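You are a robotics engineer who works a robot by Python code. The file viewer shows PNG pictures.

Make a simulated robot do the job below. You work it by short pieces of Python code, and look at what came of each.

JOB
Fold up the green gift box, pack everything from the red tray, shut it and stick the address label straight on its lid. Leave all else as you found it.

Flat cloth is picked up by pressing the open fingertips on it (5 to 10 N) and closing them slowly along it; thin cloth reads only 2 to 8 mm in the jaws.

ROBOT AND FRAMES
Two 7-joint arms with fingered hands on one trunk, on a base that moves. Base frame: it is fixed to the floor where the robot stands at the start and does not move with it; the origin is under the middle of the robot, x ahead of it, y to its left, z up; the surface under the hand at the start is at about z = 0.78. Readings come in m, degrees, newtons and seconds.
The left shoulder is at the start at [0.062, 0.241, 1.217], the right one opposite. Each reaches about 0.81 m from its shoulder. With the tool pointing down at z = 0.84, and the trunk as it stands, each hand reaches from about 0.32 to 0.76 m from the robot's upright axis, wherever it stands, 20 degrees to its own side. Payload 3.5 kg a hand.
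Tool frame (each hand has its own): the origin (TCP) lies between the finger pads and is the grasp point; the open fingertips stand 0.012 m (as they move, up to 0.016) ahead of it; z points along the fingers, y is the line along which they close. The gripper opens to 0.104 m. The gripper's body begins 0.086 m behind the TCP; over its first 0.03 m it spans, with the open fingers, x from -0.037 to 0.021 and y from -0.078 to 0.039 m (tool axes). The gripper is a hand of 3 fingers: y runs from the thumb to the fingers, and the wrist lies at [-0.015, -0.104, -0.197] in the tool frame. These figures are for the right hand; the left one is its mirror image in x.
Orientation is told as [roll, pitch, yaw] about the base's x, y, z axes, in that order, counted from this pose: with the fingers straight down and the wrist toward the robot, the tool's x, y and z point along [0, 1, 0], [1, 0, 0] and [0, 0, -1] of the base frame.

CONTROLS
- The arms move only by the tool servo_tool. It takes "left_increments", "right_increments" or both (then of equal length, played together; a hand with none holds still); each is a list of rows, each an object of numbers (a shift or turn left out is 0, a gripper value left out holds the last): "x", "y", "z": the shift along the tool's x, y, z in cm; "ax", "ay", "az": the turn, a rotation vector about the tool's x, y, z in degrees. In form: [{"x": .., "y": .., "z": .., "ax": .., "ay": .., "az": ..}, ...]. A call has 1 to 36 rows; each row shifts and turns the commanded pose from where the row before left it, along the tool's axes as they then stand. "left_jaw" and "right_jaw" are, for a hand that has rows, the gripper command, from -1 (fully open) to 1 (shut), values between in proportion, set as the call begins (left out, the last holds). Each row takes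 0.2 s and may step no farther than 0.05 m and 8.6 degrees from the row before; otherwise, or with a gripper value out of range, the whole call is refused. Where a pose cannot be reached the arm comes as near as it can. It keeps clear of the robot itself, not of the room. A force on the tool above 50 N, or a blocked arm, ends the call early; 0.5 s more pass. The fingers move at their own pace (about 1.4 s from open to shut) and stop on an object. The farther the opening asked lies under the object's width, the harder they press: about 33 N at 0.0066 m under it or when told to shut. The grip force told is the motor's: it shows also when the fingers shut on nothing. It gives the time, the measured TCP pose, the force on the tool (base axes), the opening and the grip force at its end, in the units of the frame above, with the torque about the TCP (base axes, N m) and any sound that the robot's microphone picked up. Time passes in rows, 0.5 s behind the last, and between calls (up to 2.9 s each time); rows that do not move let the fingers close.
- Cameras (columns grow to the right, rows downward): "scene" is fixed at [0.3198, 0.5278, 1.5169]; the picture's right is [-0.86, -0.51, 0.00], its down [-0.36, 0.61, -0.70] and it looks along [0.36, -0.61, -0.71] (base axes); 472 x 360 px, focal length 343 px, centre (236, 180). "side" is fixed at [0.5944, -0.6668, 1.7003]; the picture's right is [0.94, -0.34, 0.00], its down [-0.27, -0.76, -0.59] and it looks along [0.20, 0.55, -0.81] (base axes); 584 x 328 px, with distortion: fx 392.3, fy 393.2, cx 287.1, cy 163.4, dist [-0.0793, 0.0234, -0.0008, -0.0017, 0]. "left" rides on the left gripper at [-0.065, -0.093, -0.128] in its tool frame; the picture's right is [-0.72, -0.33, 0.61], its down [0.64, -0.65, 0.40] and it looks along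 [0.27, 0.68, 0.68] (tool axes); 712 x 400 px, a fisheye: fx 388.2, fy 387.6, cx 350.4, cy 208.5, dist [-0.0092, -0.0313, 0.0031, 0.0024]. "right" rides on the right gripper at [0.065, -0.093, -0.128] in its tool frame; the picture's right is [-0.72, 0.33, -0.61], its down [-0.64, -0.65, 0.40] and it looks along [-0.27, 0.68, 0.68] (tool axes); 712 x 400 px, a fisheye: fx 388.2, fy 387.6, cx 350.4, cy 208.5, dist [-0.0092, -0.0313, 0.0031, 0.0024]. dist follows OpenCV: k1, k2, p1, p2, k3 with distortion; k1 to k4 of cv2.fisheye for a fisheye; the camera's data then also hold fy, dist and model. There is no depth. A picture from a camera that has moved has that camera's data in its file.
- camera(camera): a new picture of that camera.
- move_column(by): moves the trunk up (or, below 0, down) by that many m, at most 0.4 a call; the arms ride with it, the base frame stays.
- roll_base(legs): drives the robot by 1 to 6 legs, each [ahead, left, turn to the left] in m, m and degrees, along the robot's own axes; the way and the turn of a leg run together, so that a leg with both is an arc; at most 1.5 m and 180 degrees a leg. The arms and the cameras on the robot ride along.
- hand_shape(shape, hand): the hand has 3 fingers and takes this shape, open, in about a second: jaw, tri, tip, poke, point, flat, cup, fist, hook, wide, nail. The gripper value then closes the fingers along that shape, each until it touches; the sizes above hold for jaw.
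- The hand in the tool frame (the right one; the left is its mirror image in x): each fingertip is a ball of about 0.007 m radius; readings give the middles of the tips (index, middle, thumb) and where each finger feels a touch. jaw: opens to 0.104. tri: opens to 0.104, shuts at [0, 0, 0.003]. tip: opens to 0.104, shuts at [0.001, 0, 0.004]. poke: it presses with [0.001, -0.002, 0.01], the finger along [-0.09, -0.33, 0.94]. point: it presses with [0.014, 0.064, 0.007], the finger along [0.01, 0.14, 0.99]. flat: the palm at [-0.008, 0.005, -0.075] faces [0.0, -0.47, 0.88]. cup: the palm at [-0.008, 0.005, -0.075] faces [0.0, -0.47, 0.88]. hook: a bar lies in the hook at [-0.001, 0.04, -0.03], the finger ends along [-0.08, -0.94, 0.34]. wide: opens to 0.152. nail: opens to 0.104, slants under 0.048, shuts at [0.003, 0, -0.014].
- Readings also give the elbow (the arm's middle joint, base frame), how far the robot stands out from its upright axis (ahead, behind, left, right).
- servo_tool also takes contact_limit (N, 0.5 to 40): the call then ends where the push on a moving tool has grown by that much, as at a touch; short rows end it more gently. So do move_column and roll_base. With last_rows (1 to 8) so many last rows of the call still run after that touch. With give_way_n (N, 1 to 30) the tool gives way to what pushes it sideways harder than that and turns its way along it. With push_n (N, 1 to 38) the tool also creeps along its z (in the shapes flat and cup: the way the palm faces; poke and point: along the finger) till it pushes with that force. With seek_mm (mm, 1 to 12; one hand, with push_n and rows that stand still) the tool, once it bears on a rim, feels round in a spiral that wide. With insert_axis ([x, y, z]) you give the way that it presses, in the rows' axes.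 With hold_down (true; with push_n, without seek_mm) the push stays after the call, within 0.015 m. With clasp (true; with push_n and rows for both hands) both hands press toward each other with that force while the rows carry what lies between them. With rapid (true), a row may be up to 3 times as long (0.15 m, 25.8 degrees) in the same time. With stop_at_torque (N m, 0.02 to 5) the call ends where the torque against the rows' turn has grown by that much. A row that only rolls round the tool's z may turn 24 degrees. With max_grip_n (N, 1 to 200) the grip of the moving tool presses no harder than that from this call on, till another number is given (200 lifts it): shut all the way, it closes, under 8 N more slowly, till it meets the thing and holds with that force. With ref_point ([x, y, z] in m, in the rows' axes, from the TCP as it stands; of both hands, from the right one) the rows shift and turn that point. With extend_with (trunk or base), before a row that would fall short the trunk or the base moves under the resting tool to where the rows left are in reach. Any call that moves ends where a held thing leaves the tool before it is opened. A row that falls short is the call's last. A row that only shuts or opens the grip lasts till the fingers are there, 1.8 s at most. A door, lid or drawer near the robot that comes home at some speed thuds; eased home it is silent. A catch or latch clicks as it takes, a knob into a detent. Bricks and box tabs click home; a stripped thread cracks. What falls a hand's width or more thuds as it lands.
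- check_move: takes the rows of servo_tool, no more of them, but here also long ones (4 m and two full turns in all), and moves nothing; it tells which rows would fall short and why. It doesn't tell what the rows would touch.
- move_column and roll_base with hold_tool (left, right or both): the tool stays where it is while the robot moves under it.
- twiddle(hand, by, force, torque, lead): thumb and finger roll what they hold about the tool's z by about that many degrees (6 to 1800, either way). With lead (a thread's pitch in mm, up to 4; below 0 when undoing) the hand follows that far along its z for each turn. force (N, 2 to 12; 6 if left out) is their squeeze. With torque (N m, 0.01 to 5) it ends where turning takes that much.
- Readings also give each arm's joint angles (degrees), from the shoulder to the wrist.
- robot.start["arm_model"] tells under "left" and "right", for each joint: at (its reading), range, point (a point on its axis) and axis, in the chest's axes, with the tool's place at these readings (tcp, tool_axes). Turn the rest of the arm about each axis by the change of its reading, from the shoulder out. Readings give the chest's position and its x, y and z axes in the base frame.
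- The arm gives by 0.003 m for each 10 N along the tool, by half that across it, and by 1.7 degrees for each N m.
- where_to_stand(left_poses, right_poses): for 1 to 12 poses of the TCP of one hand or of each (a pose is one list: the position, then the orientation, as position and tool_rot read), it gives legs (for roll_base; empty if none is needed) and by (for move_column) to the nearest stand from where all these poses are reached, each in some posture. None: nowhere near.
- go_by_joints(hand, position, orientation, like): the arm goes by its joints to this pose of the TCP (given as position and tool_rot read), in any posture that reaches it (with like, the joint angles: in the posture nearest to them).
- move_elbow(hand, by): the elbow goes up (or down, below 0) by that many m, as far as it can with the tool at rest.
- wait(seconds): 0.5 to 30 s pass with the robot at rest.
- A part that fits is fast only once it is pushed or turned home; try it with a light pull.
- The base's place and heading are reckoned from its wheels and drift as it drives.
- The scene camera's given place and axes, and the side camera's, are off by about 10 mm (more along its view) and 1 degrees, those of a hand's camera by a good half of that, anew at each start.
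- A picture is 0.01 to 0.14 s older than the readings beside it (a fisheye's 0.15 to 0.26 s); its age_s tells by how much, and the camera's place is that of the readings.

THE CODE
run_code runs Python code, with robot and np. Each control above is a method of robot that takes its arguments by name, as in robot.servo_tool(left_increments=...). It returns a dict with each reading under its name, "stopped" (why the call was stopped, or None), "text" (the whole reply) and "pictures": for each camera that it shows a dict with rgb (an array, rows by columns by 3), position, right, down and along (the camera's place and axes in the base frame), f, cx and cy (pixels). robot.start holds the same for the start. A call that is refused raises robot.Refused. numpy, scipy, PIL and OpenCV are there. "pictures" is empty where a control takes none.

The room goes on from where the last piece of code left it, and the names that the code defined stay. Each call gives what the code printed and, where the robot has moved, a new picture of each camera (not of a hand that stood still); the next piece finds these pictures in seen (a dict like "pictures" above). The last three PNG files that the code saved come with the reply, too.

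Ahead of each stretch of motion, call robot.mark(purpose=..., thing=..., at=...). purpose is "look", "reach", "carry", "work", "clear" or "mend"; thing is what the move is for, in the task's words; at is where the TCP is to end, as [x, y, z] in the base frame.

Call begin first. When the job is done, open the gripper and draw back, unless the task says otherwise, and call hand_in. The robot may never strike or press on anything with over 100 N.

Request:
begin()

```text
The code runs in /workdir/runs/start0.
t: 0.0
left_position: [0.378, 0.1648, 0.9341]
left_tool_rot: [-0.1, 0.2, 0.0]
left_contact_force: [-0.6, -0.9, -0.4]
left_wrist_torque: [0.02, 0.03, 0.04]
left_grip_width: 0.104
left_gripper_force: 0.0
left_shape: jaw
left_fingertips: [[-0.0062, 0.0573, 0.0028], [0.0111, 0.0587, 0.0034], [0.0004, -0.0599, 0.0018]]
left_joint angles: [11.8, 7.5, -20.4, 143.8, -4.9, -111.4, 19.4]
left_elbow: [0.1171, 0.269, 0.9216]
right_position: [0.4487, -0.2503, 1.0008]
right_tool_rot: [0.0, 0.0, -0.1]
right_contact_force: [-0.5, 0.1, -0.2]
right_wrist_torque: [0.01, -0.01, 0.01]
right_grip_width: 0.1038
right_gripper_force: 0.0
right_shape: jaw
right_fingertips: [[0.0066, 0.0579, 0.0034], [-0.0112, 0.059, 0.004], [0.0001, -0.0587, 0.0019]]
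right_joint angles: [30.9, 22.6, -6.6, 133.2, 22.5, -115.1, 22.0]
right_elbow: [0.2014, -0.3508, 0.9741]
trunk travel left (down, up): [-0.314, 0.441]
robot x, y, heading: [0.0017, 0.0023, 0.1]
stands out: [0.525, 0.24, 0.334, 0.418]
chest position: [0.0428, 0.0002, 1.2187]
chest axes: [[0.9932, 0.0, -0.1167], [0.0, 1.0, 0.0], [0.1167, 0.0, 0.9932]]
at 0 s; pictures: scene, right, left, side
```

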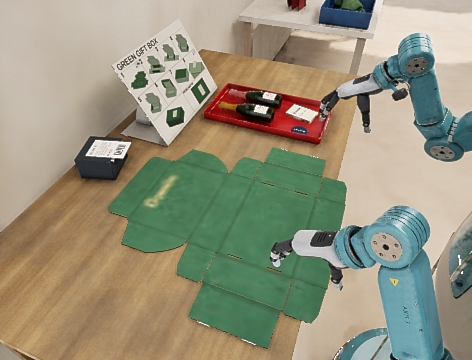

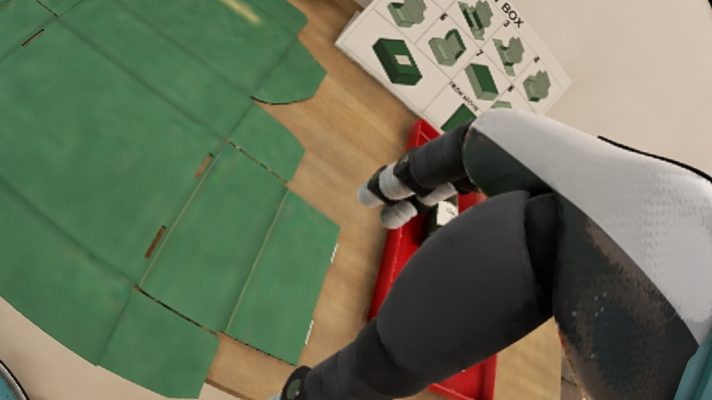

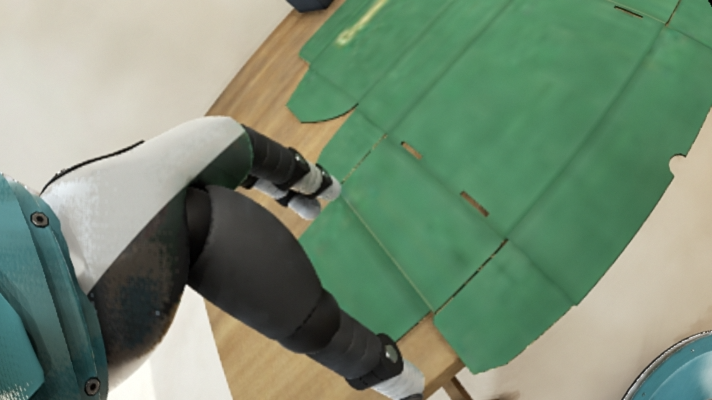

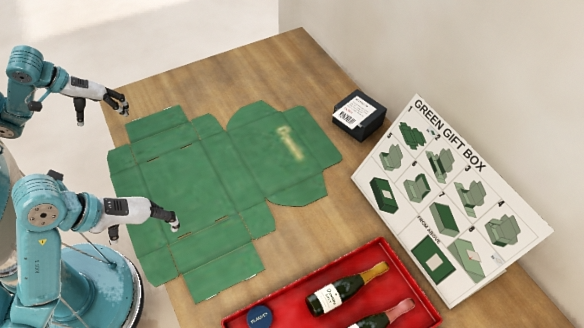

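```python
import cv2, json
from PIL import Image
S=robot.start
print(S.keys())
for k,p in S['pictures'].items():
    print(k,{a:(b if a!='rgb' else b.shape) for a,b in p.items()})
print(S['arm_model'])
def up(img,name,f=3,box=None):
    im=Image.fromarray(img)
    if box: im=im.crop(box)
    im=im.resize((int(im.width*f),int(im.height*f)),Image.LANCZOS); im.save(name)
up(S['pictures']['scene']['rgb'],'a.png',3)
up(S['pictures']['side']['rgb'],'b.png',3)
up(S['pictures']['side']['rgb'],'c.png',6,(345,85,560,315))
```

```text
dict_keys(['stopped', 'text', 't', 'left_position', 'left_tool_rot', 'left_contact_force', 'left_wrist_torque', 'left_grip_width', 'left_gripper_force', 'left_shape', 'left_fingertips', 'left_joint angles', 'left_elbow', 'right_position', 'right_tool_rot', 'right_contact_force', 'right_wrist_torque', 'right_grip_width', 'right_gripper_force', 'right_shape', 'right_fingertips', 'right_joint angles', 'right_elbow', 'trunk travel left (down, up)', 'robot x, y, heading', 'stands out', 'chest position', 'chest axes', 'pictures', 'arm_model'])
scene {'position': array([0.3198, 0.5278, 1.5169]), 'right': array([-0.8619, -0.507 ,  0.    ]), 'down': array([-0.3605,  0.6129, -0.7031]), 'along': array([ 0.3565, -0.606 , -0.7111]), 'f': 343.1, 'cx': 236.0, 'cy': 180.0, 'age_s': 0.087, 'rgb': (360, 472, 3)}
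right {'position': array([ 0.3559, -0.1854,  1.1277]), 'right': array([ 0.3271, -0.7193,  0.6129]), 'down': array([-0.6528, -0.6409, -0.4038]), 'along': array([ 0.6833, -0.268 , -0.6792]), 'f': 388.2, 'cx': 350.4, 'cy': 208.5, 'fy': 387.6, 'dist': array([-0.0092, -0.0313,  0.0031,  0.0024]), 'model': 'fisheye', 'age_s': 0.183, 'rgb': (400, 712, 3)}
left {'position': array([0.285 , 0.0984, 1.0644]), 'right': array([-0.3281, -0.719 , -0.6127]), 'down': array([-0.6535,  0.6411, -0.4023]), 'along': array([ 0.682 ,  0.2685, -0.6802]), 'f': 388.2, 'cx': 350.4, 'cy': 208.5, 'fy': 387.6, 'dist': array([-0.0092, -0.0313,  0.0031,  0.0024]), 'model': 'fisheye', 'age_s': 0.235, 'rgb': (400, 712, 3)}
side {'position': array([ 0.5944, -0.6668,  1.7003]), 'right': array([ 0.9404, -0.3401,  0.    ]), 'down': array([-0.2748, -0.7597, -0.5893]), 'along': array([ 0.2004,  0.5542, -0.8079]), 'f': 392.3, 'cx': 287.1, 'cy': 163.4, 'fy': 393.2, 'dist': array([-0.0793,  0.0234, -0.0008, -0.0017,  0.    ]), 'model': 'radial', 'age_s': 0.098, 'rgb': (328, 584, 3)}
{'left': {'at': [11.75, 7.54, -20.4, 143.81, -4.93, -111.43, 19.42], 'range': [[-66.0, 170.0], [-23.0, 147.0], [-147.0, 147.0], [2.0, 144.0], [-164.0, 164.0], [-115.0, 115.0], [-172.0, 172.0]], 'point': [[0.02, 0.1735, 0.0], [0.02, 0.2405, 0.0], [0.0383, 0.2524, -0.0878], [0.1075, 0.2702, -0.2885], [0.1667, 0.2368, -0.2241], [0.2394, 0.1781, -0.0595], [0.2774, 0.1781, -0.0993]], 'axis': [[0.0, -1.0, 0.0], [0.979, 0.0, 0.2037], [-0.2019, -0.1313, 0.9706], [-0.3163, -0.9292, -0.1914], [-0.3843, 0.31, -0.8696], [-0.2406, -0.943, -0.2298], [-0.6893, -0.0007, 0.7245]], 'slides': [False, False, False, False, False, False, False], 'tcp': [0.3658, 0.1631, -0.2435], 'tool_axes': [[-0.0003, 1.0, 0.0007], [0.9934, 0.0002, 0.1145], [0.1145, 0.0007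, -0.9934]]}, 'right': {'at': [30.89, 22.56, -6.56, 133.19, 22.49, -115.12, 22.0], 'range': [[-66.0, 170.0], [-23.0, 147.0], [-147.0, 147.0], [2.0, 144.0], [-164.0, 164.0], [-115.0, 115.0], [-172.0, 172.0]], 'point': [[0.02, -0.1735, 0.0], [0.02, -0.2405, 0.0], [0.0629, -0.2752, -0.0717], [0.1881, -0.3532, -0.2254], [0.2432, -0.3289, -0.1538], [0.3026, -0.2647, 0.0141], [0.3406, -0.2647, -0.0256]], 'axis': [[0.0, -1.0, 0.0], [-0.8582, 0.0, -0.5134], [0.4741, -0.3836, -0.7925], [-0.0976, -0.9174, 0.3857], [0.3136, 0.3395, 0.8868], [0.2711, -0.927, 0.259], [0.6908, 0.0, -0.723]], 'slides': [False, False, False, False, False, False, False], 'tcp': [0.4293, -0.2496, -0.1696], 'tool_axes': [[-0.0003, 1.0, -0.0002], [0.9932, 0.0003, 0.1166], [0.1166, -0.0002, -0.9932]]}}
at 0 s; pictures: a.png, b.png, c.png
```

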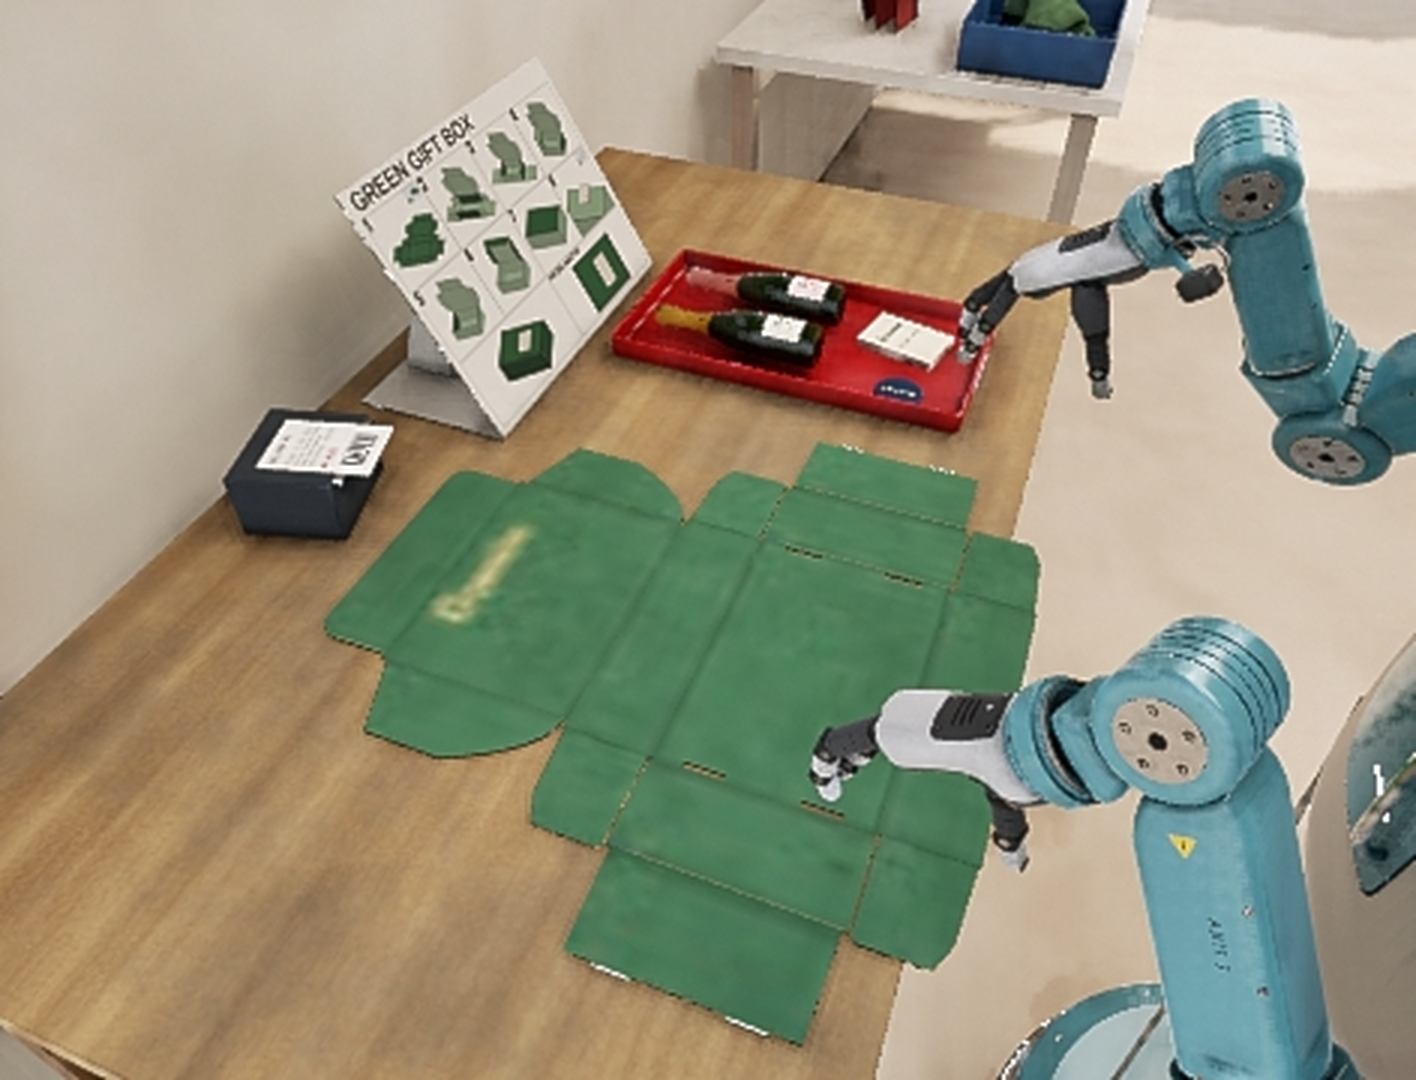

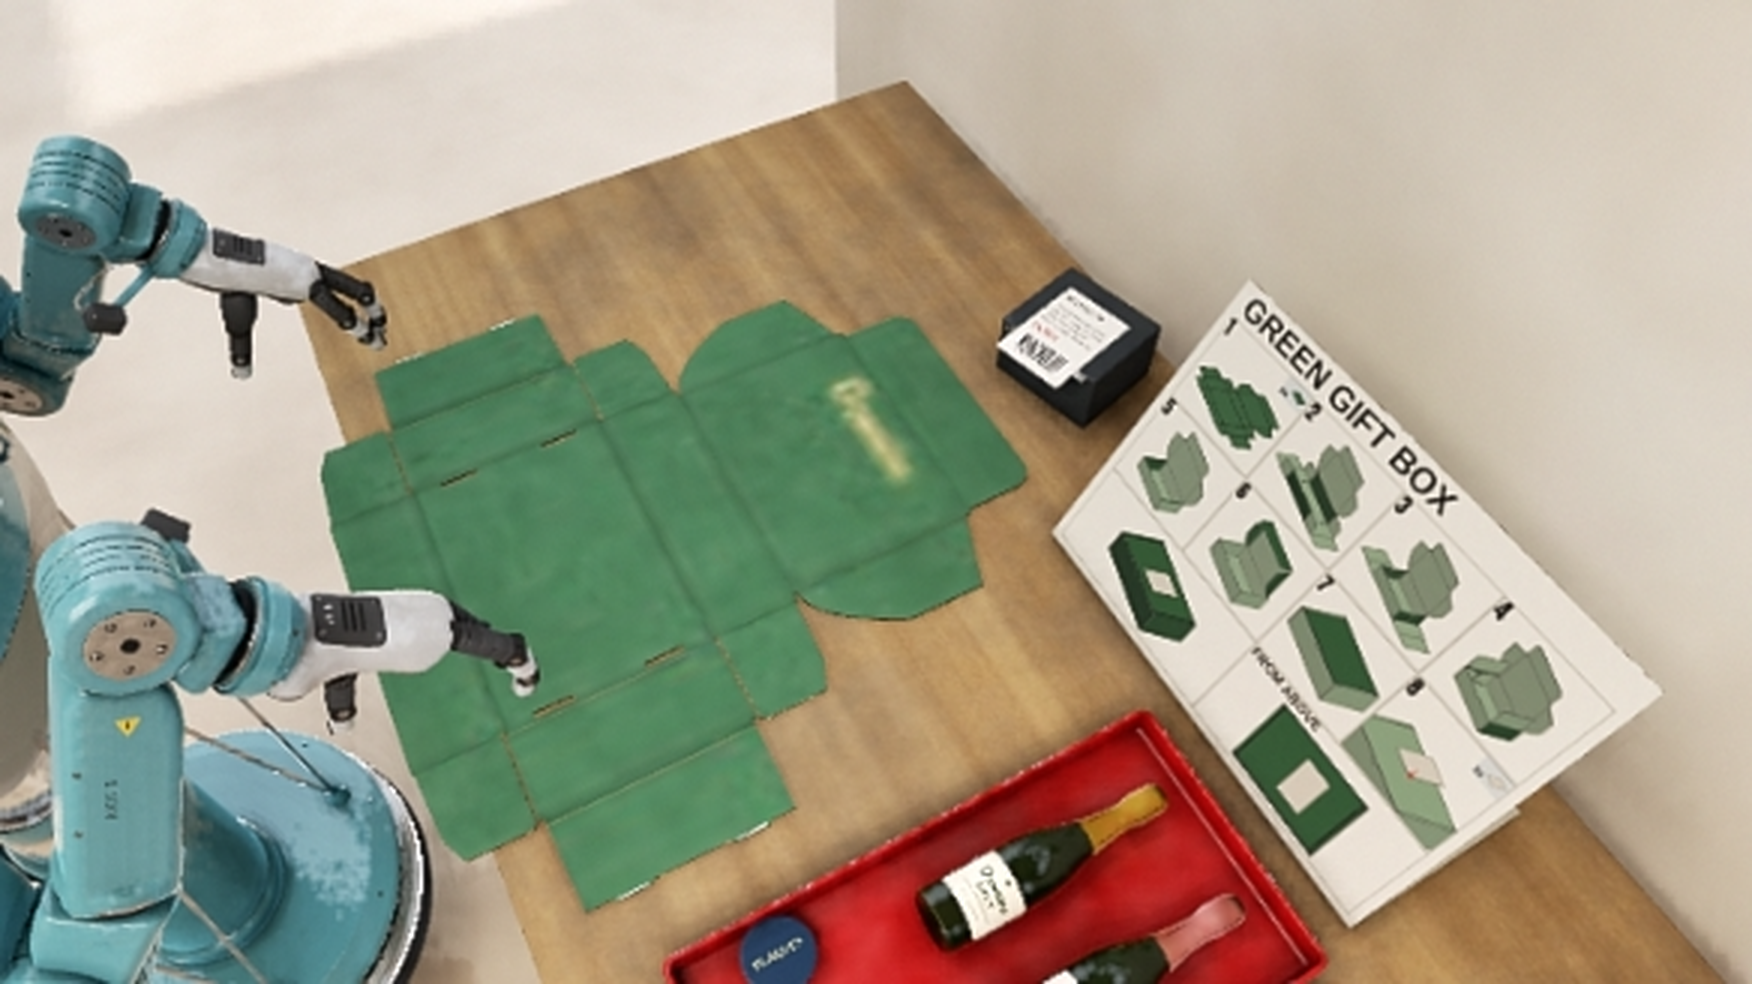

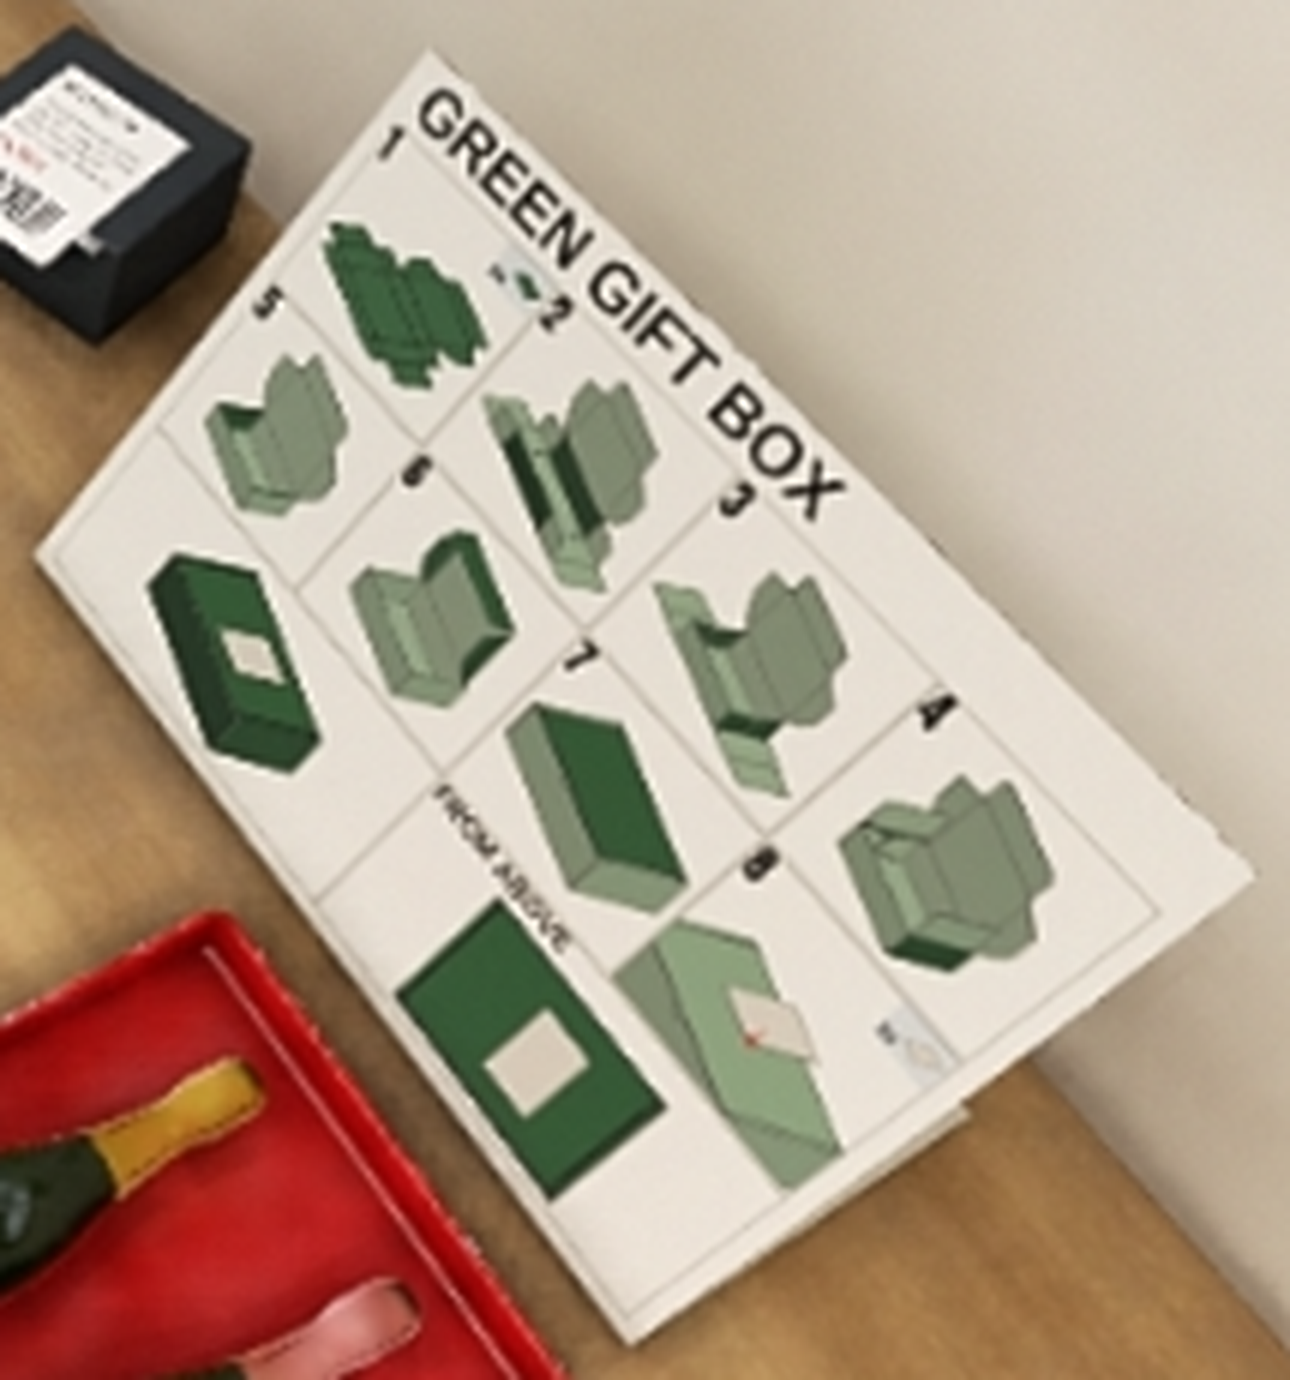

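```python
def proj(p,P):
    P=np.atleast_2d(np.asarray(P,float))
    d=P-p['position']
    x=d@p['right'];y=d@p['down'];z=d@p['along']
    f=p['f'];fy=p.get('fy',f);m=p.get('model')
    if m=='fisheye':
        r=np.hypot(x,y)+1e-12;th=np.arctan2(r,z);k=p['dist']
        td=th*(1+k[0]*th**2+k[1]*th**4+k[2]*th**6+k[3]*th**8)
        a=x/r*td;b=y/r*td
    else:
        a=x/z;b=y/z
        if m=='radial':
            k1,k2,p1,p2,k3=p['dist'];r2=a*a+b*b;s=1+k1*r2+k2*r2**2+k3*r2**3
            a,b=a*s+2*p1*a*b+p2*(r2+2*a*a),b*s+p1*(r2+2*b*b)+2*p2*a*b
    return np.stack([f*a+p['cx'],fy*b+p['cy']],1)
def ray(p,u,v):
    f=p['f'];fy=p.get('fy',f);m=p.get('model')
    a=(u-p['cx'])/f;b=(v-p['cy'])/fy
    if m=='fisheye':
        td=np.hypot(a,b)+1e-12;k=p['dist'];th=td
        for i in range(30): th=td/(1+k[0]*th**2+k[1]*th**4+k[2]*th**6+k[3]*th**8)
        d=np.array([a/td*np.sin(th),b/td*np.sin(th),np.cos(th)])
    else:
        if m=='radial':
            K=np.array([[f,0,p['cx']],[0,fy,p['cy']],[0,0,1]])
            a,b=cv2.undistortPoints(np.array([[[u,v]]],float),K,np.array(p['dist'],float))[0,0]
        d=np.array([a,b,1.])
    d=d[0]*p['right']+d[1]*p['down']+d[2]*p['along']
    return d/np.linalg.norm(d)
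def onz(p,u,v,z=0.78):
    d=ray(p,u,v);return p['position']+d*(z-p['position'][2])/d[2]
def tri(obs):
    A=np.zeros((3,3));b=np.zeros(3)
    for p,u,v in obs:
        d=ray(p,u,v);M=np.eye(3)-np.outer(d,d);A+=M;b+=M@p['position']
    X=np.linalg.solve(A,b)
    return X,[np.round(proj(p,X)[0]-[u,v],1) for p,u,v in obs]
def ortho(p,z=0.782,xr=(0.2,1.0),yr=(-0.7,0.45),res=0.001,grid=True,step=0.05):
    xs=np.arange(xr[1],xr[0],-res);ys=np.arange(yr[1],yr[0],-res)
    Y,X=np.meshgrid(ys,xs)
    uv=proj(p,np.stack([X.ravel(),Y.ravel(),np.full(X.size,z)],1)).astype(np.float32)
    im=cv2.remap(np.ascontiguousarray(p['rgb']),uv[:,0].reshape(X.shape),uv[:,1].reshape(X.shape),cv2.INTER_CUBIC)
    if grid:
        for x in np.arange(np.ceil(xr[0]/step)*step,xr[1],step):
            r=int(round((xr[1]-x)/res));cv2.putText(im,'%.2f'%x,(2,r-2),0,0.4,(255,255,0),1)
            for y in np.arange(np.ceil(yr[0]/step)*step,yr[1],step):
                c=int(round((yr[1]-y)/res));cv2.drawMarker(im,(c,r),(255,255,255),cv2.MARKER_CROSS,7,1)
        for y in np.arange(np.ceil(yr[0]/step)*step,yr[1],step):
            c=int(round((yr[1]-y)/res));cv2.putText(im,'%.2f'%y,(c-15,12),0,0.4,(255,255,0),1)
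    return im
def avgcam(name,n=6):
    ps=[robot.camera(camera=name)['pictures'][name] for i in range(n)]
    p=dict(ps[-1]);p['rgb']=np.mean([q['rgb'] for q in ps],0).round().astype(np.uint8);return p
P0={k:avgcam(k) for k in ['scene','side','left','right']}
Image.fromarray(ortho(P0['scene'])).save('a.png')
Image.fromarray(ortho(P0['side'])).save('b.png')
src=np.float32([[1253/3,279/3],[1663/3,690/3],[1353/3,926/3],[1054/3,533/3]])-0.5
H=cv2.getPerspectiveTransform(src,np.float32([[0,0],[1300,0],[1300,1000],[0,1000]]))
Image.fromarray(cv2.warpPerspective(P0['side']['rgb'],H,(1300,1000),flags=cv2.INTER_CUBIC)).save('c.png')
print(robot.camera(camera='side')['text'])
```

```text
taken
at 0 s; pictures: a.png, b.png, c.png
```

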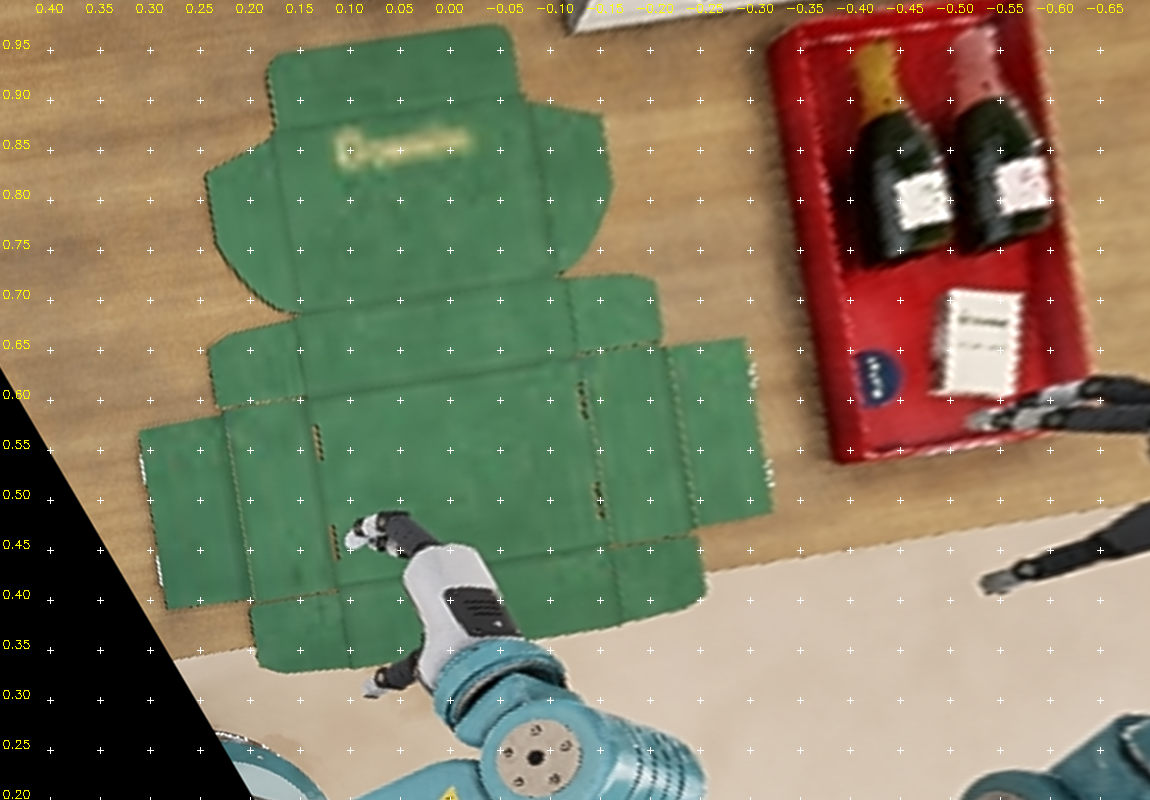

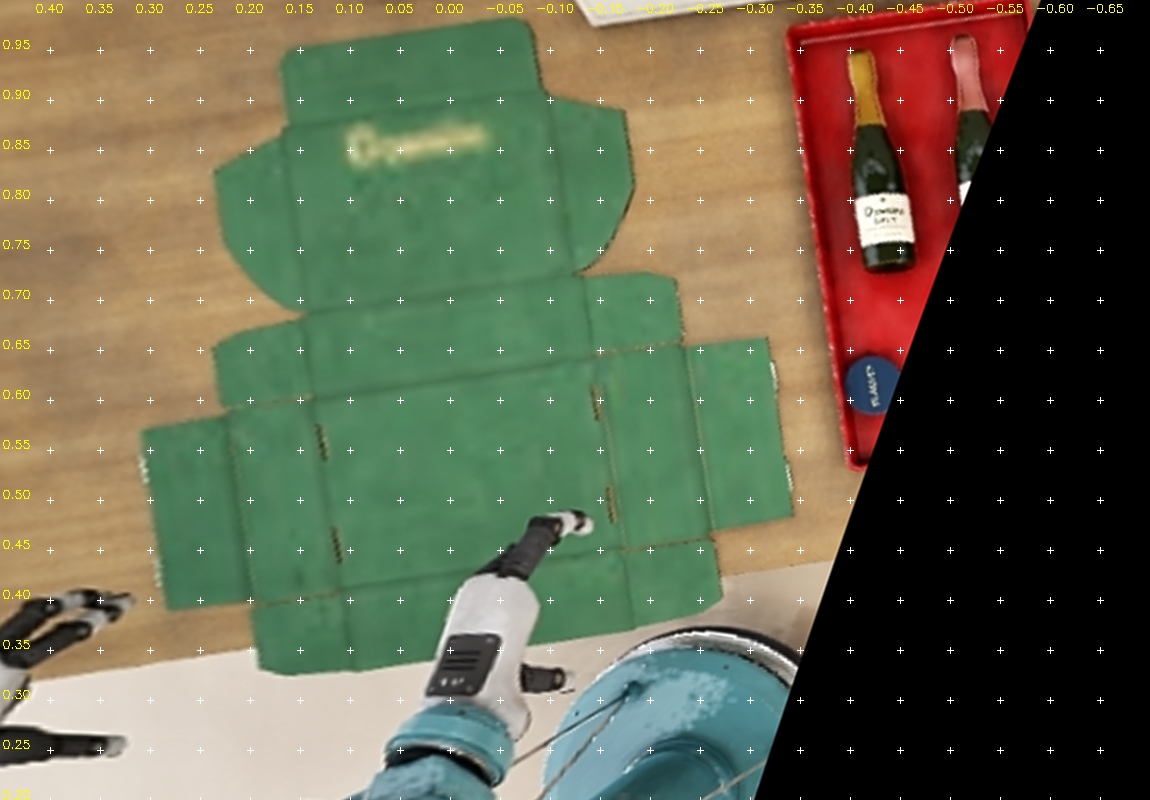

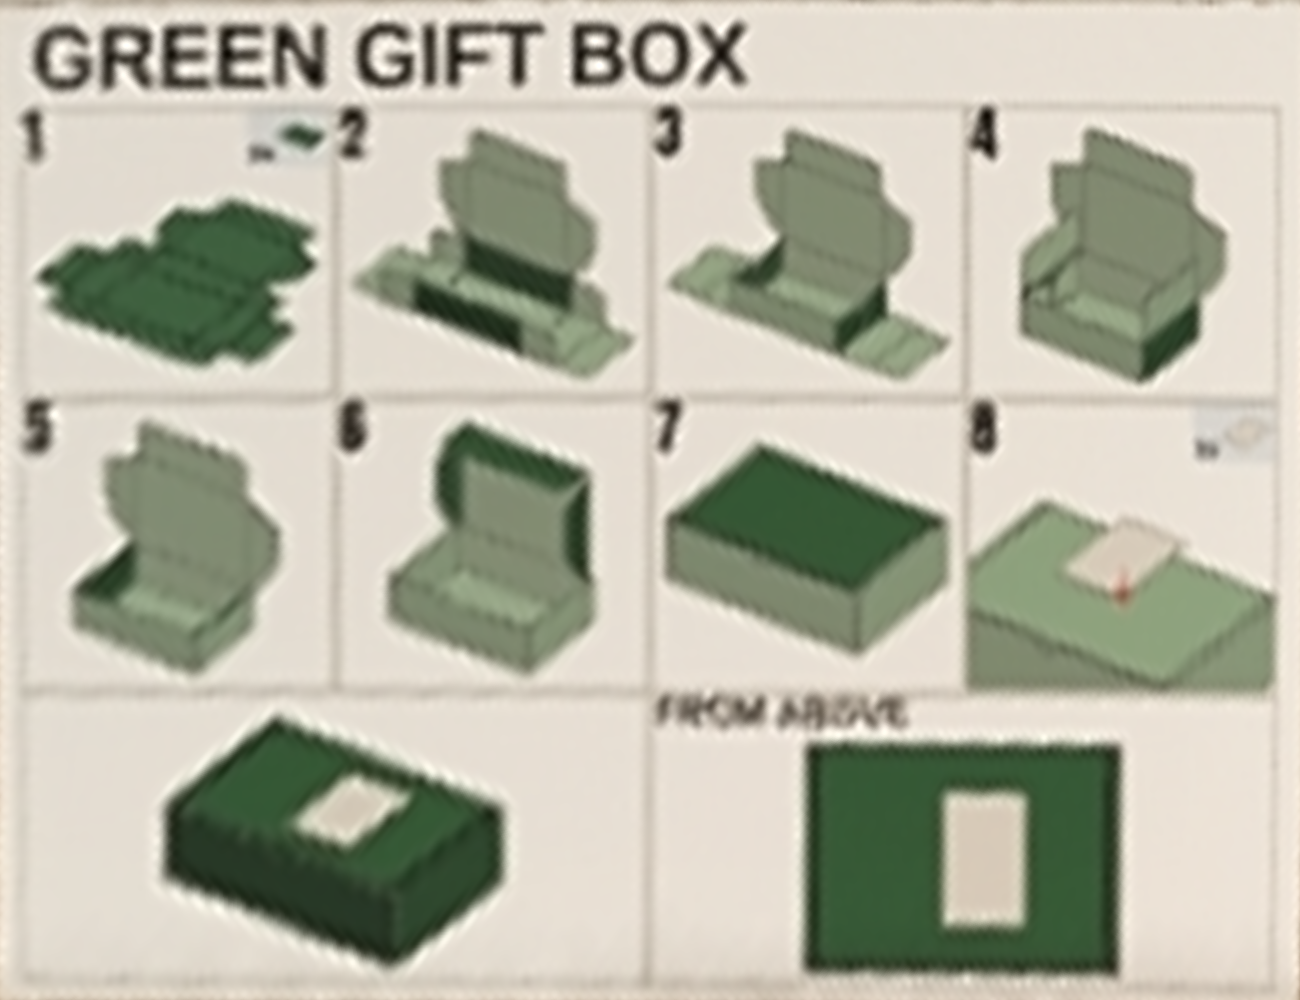

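```python
up(P0['left']['rgb'],'a.png',2.5)
up(P0['right']['rgb'],'b.png',2.5)
a=ortho(P0['left'],xr=(0.28,1.0),yr=(-0.38,0.38));b=ortho(P0['right'],xr=(0.28,1.0),yr=(-0.38,0.38))
Image.fromarray(np.hstack([a,b])).save('c.png')
```

```text
at 0 s; pictures: a.png, b.png, c.png
```

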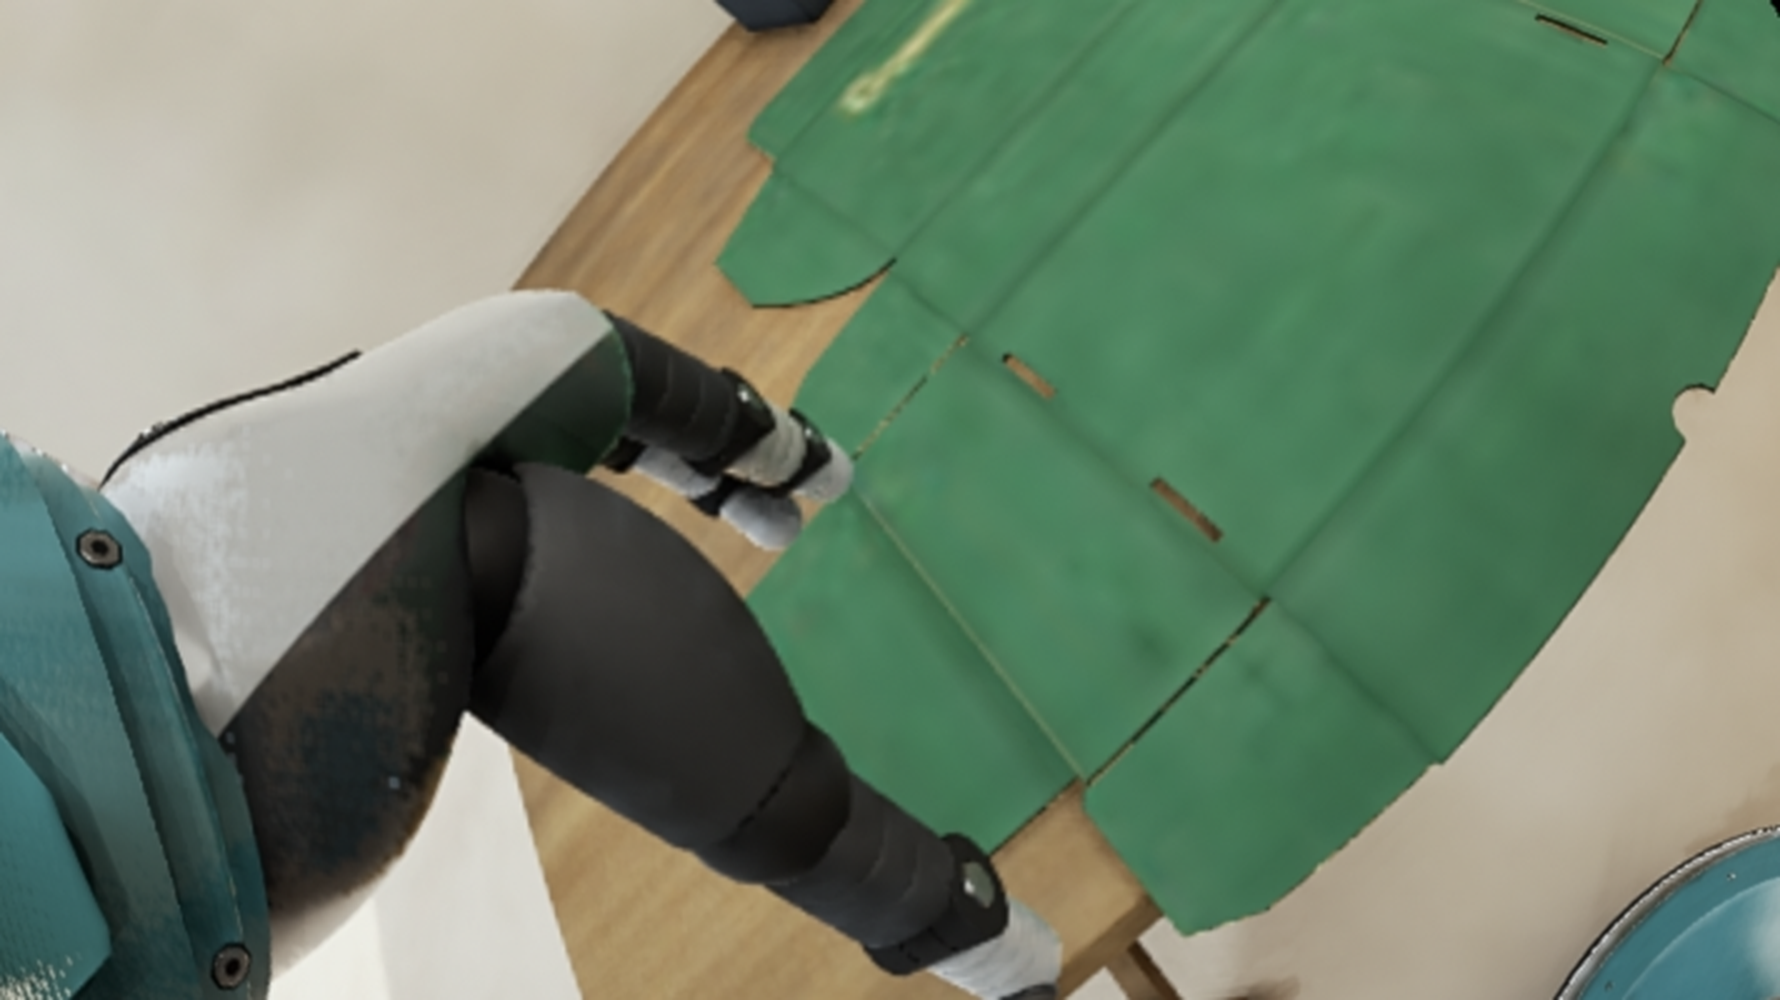

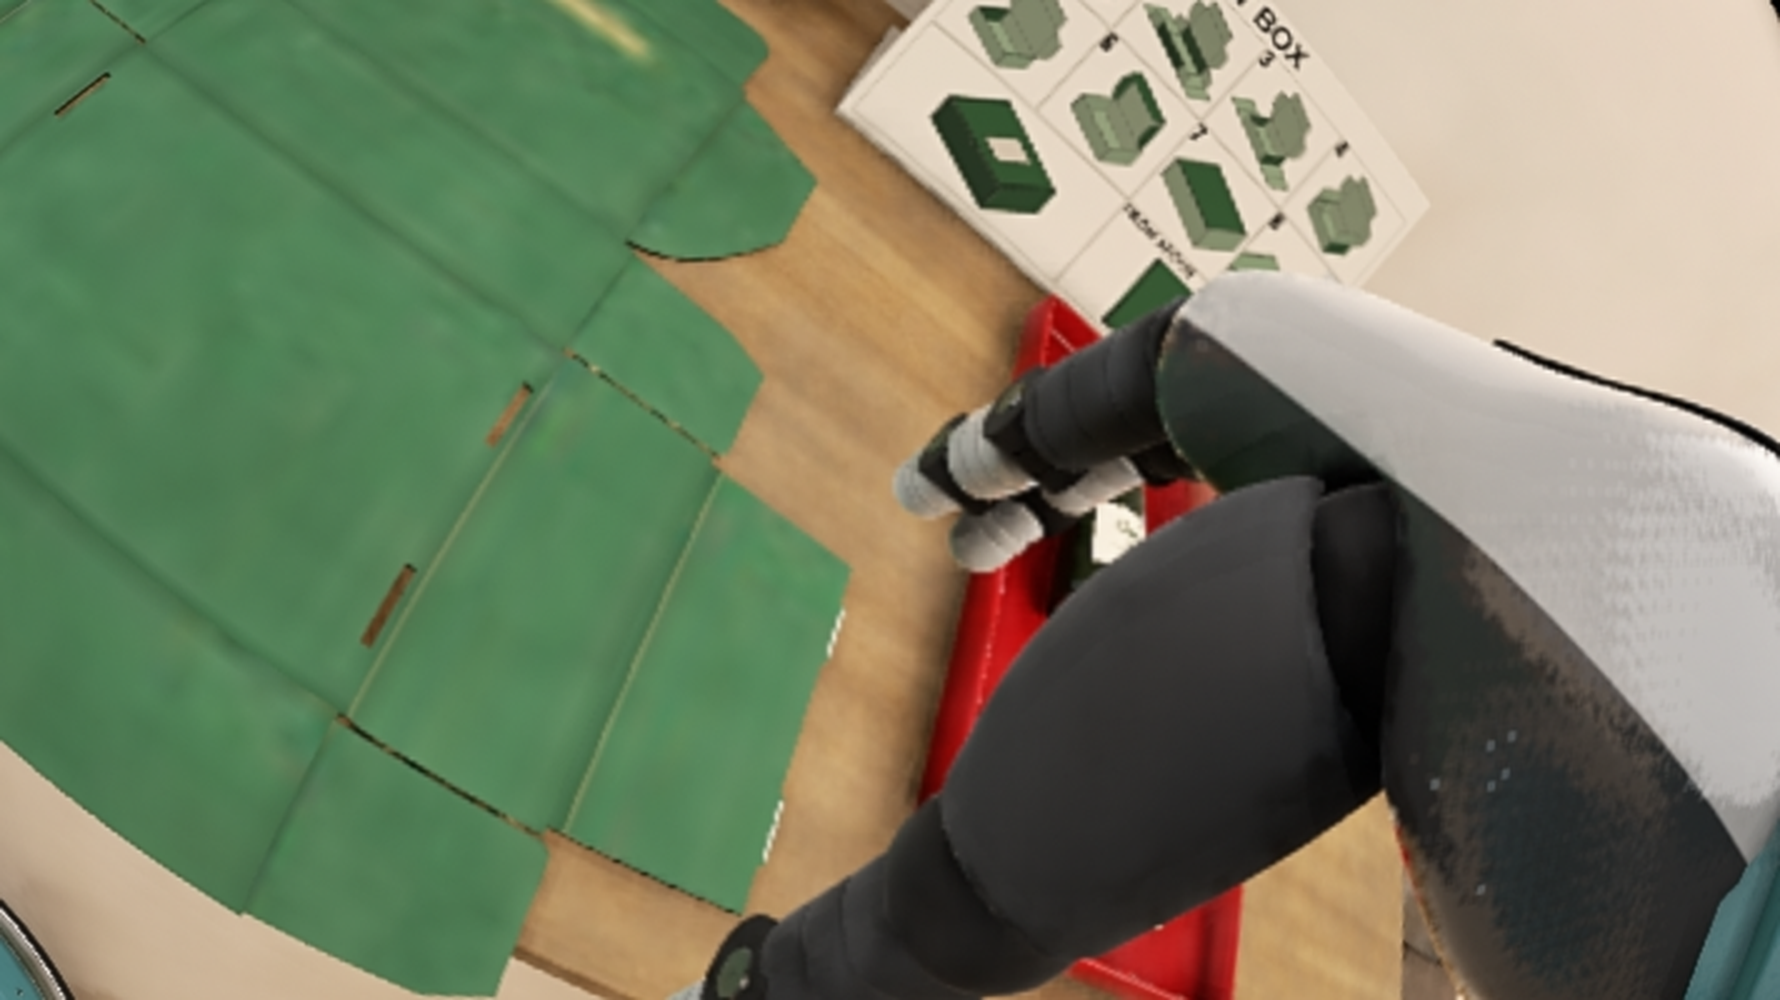

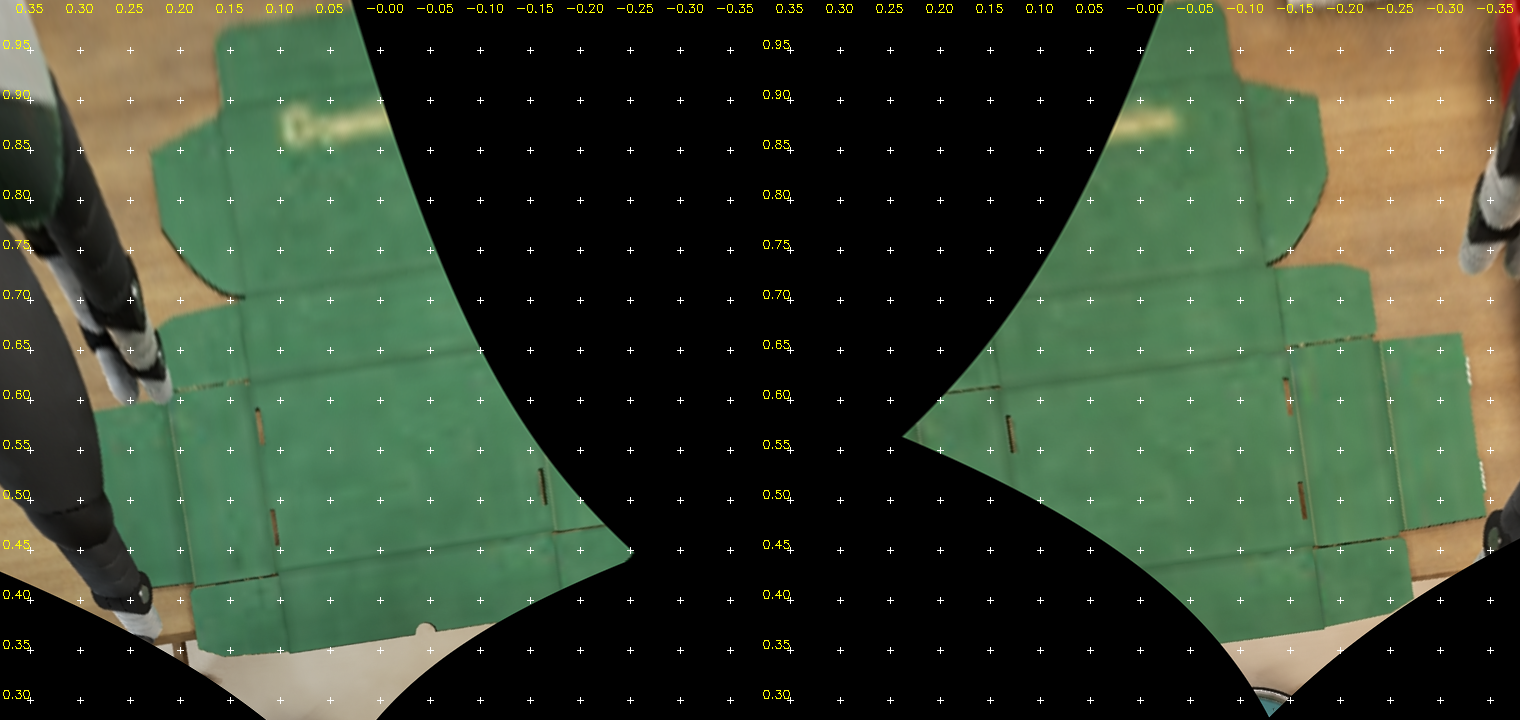

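```python
from scipy.spatial.transform import Rotation as Rot, Slerp
R0=np.array([[0,1,0],[1,0,0],[0,0,-1.]]).T
def Rm(rpy): return Rot.from_euler('xyz',rpy,degrees=True).as_matrix()@R0
def rpy(R): return Rot.from_matrix(R@R0.T).as_euler('xyz',degrees=True)
def tips(st,h): return np.array(st[h+'_position'])+np.array(st[h+'_fingertips'])@Rm(st[h+'_tool_rot']).T
def zoom(p,c,half=20,f=12,marks=None):
    u0=int(round(c[0]))-half;v0=int(round(c[1]))-half
    im=Image.fromarray(p['rgb']).crop((u0,v0,u0+2*half,v0+2*half)).resize((2*half*f,2*half*f),Image.BICUBIC)
    im=np.array(im)
    st=5 if half<=25 else (10 if half<=60 else 20)
    for u in range(u0,u0+2*half):
        if u%st==0:
            x=int((u-u0+.5)*f);cv2.line(im,(x,0),(x,6),(255,255,0),1);cv2.putText(im,str(u),(x-12,18),0,0.38,(255,0,255),1)
    for v in range(v0,v0+2*half):
        if v%st==0:
            y=int((v-v0+.5)*f);cv2.line(im,(0,y),(6,y),(255,255,0),1);cv2.putText(im,str(v),(8,y+4),0,0.38,(255,0,255),1)
    if marks is not None:
        for m in marks: cv2.drawMarker(im,(int((m[0]-u0+.5)*f),int((m[1]-v0+.5)*f)),(255,0,0),cv2.MARKER_CROSS,9,1)
    return im
rows=[]
for cam in ['scene','side']:
    r=[]
    for h in ['left','right']:
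        uv=proj(P0[cam],tips(S,h));print(cam,h,uv.round(1).tolist())
        r.append(zoom(P0[cam],uv[0],15,14,uv));r.append(zoom(P0[cam],uv[2],15,14,uv))
    rows.append(np.hstack(r))
Image.fromarray(np.vstack(rows)).save('a.png')
r=[]
for h in ['left','right']:
    uv=proj(P0[h],tips(S,h));print(h,uv.round(1).tolist())
    r.append(np.vstack([zoom(P0[h],uv[0],40,7,uv),zoom(P0[h],uv[2],40,7,uv)]))
Image.fromarray(np.hstack(r)).save('b.png')
```

```text
scene left [[280.1, 252.5], [275.7, 258.9], [336.2, 282.3]]
scene right [[323.4, 113.6], [325.3, 110.3], [368.5, 125.3]]
side left [[127.7, 115.1], [127.6, 110.8], [83.3, 124.3]]
side right [[174.7, 221.6], [176.9, 229.1], [116.6, 241.5]]
left [[330.2, 197.4], [308.3, 216.4], [409.1, 406.9]]
right [[371.8, 192.9], [394.4, 213.2], [292.3, 402.8]]
at 0 s; pictures: a.png, b.png
```

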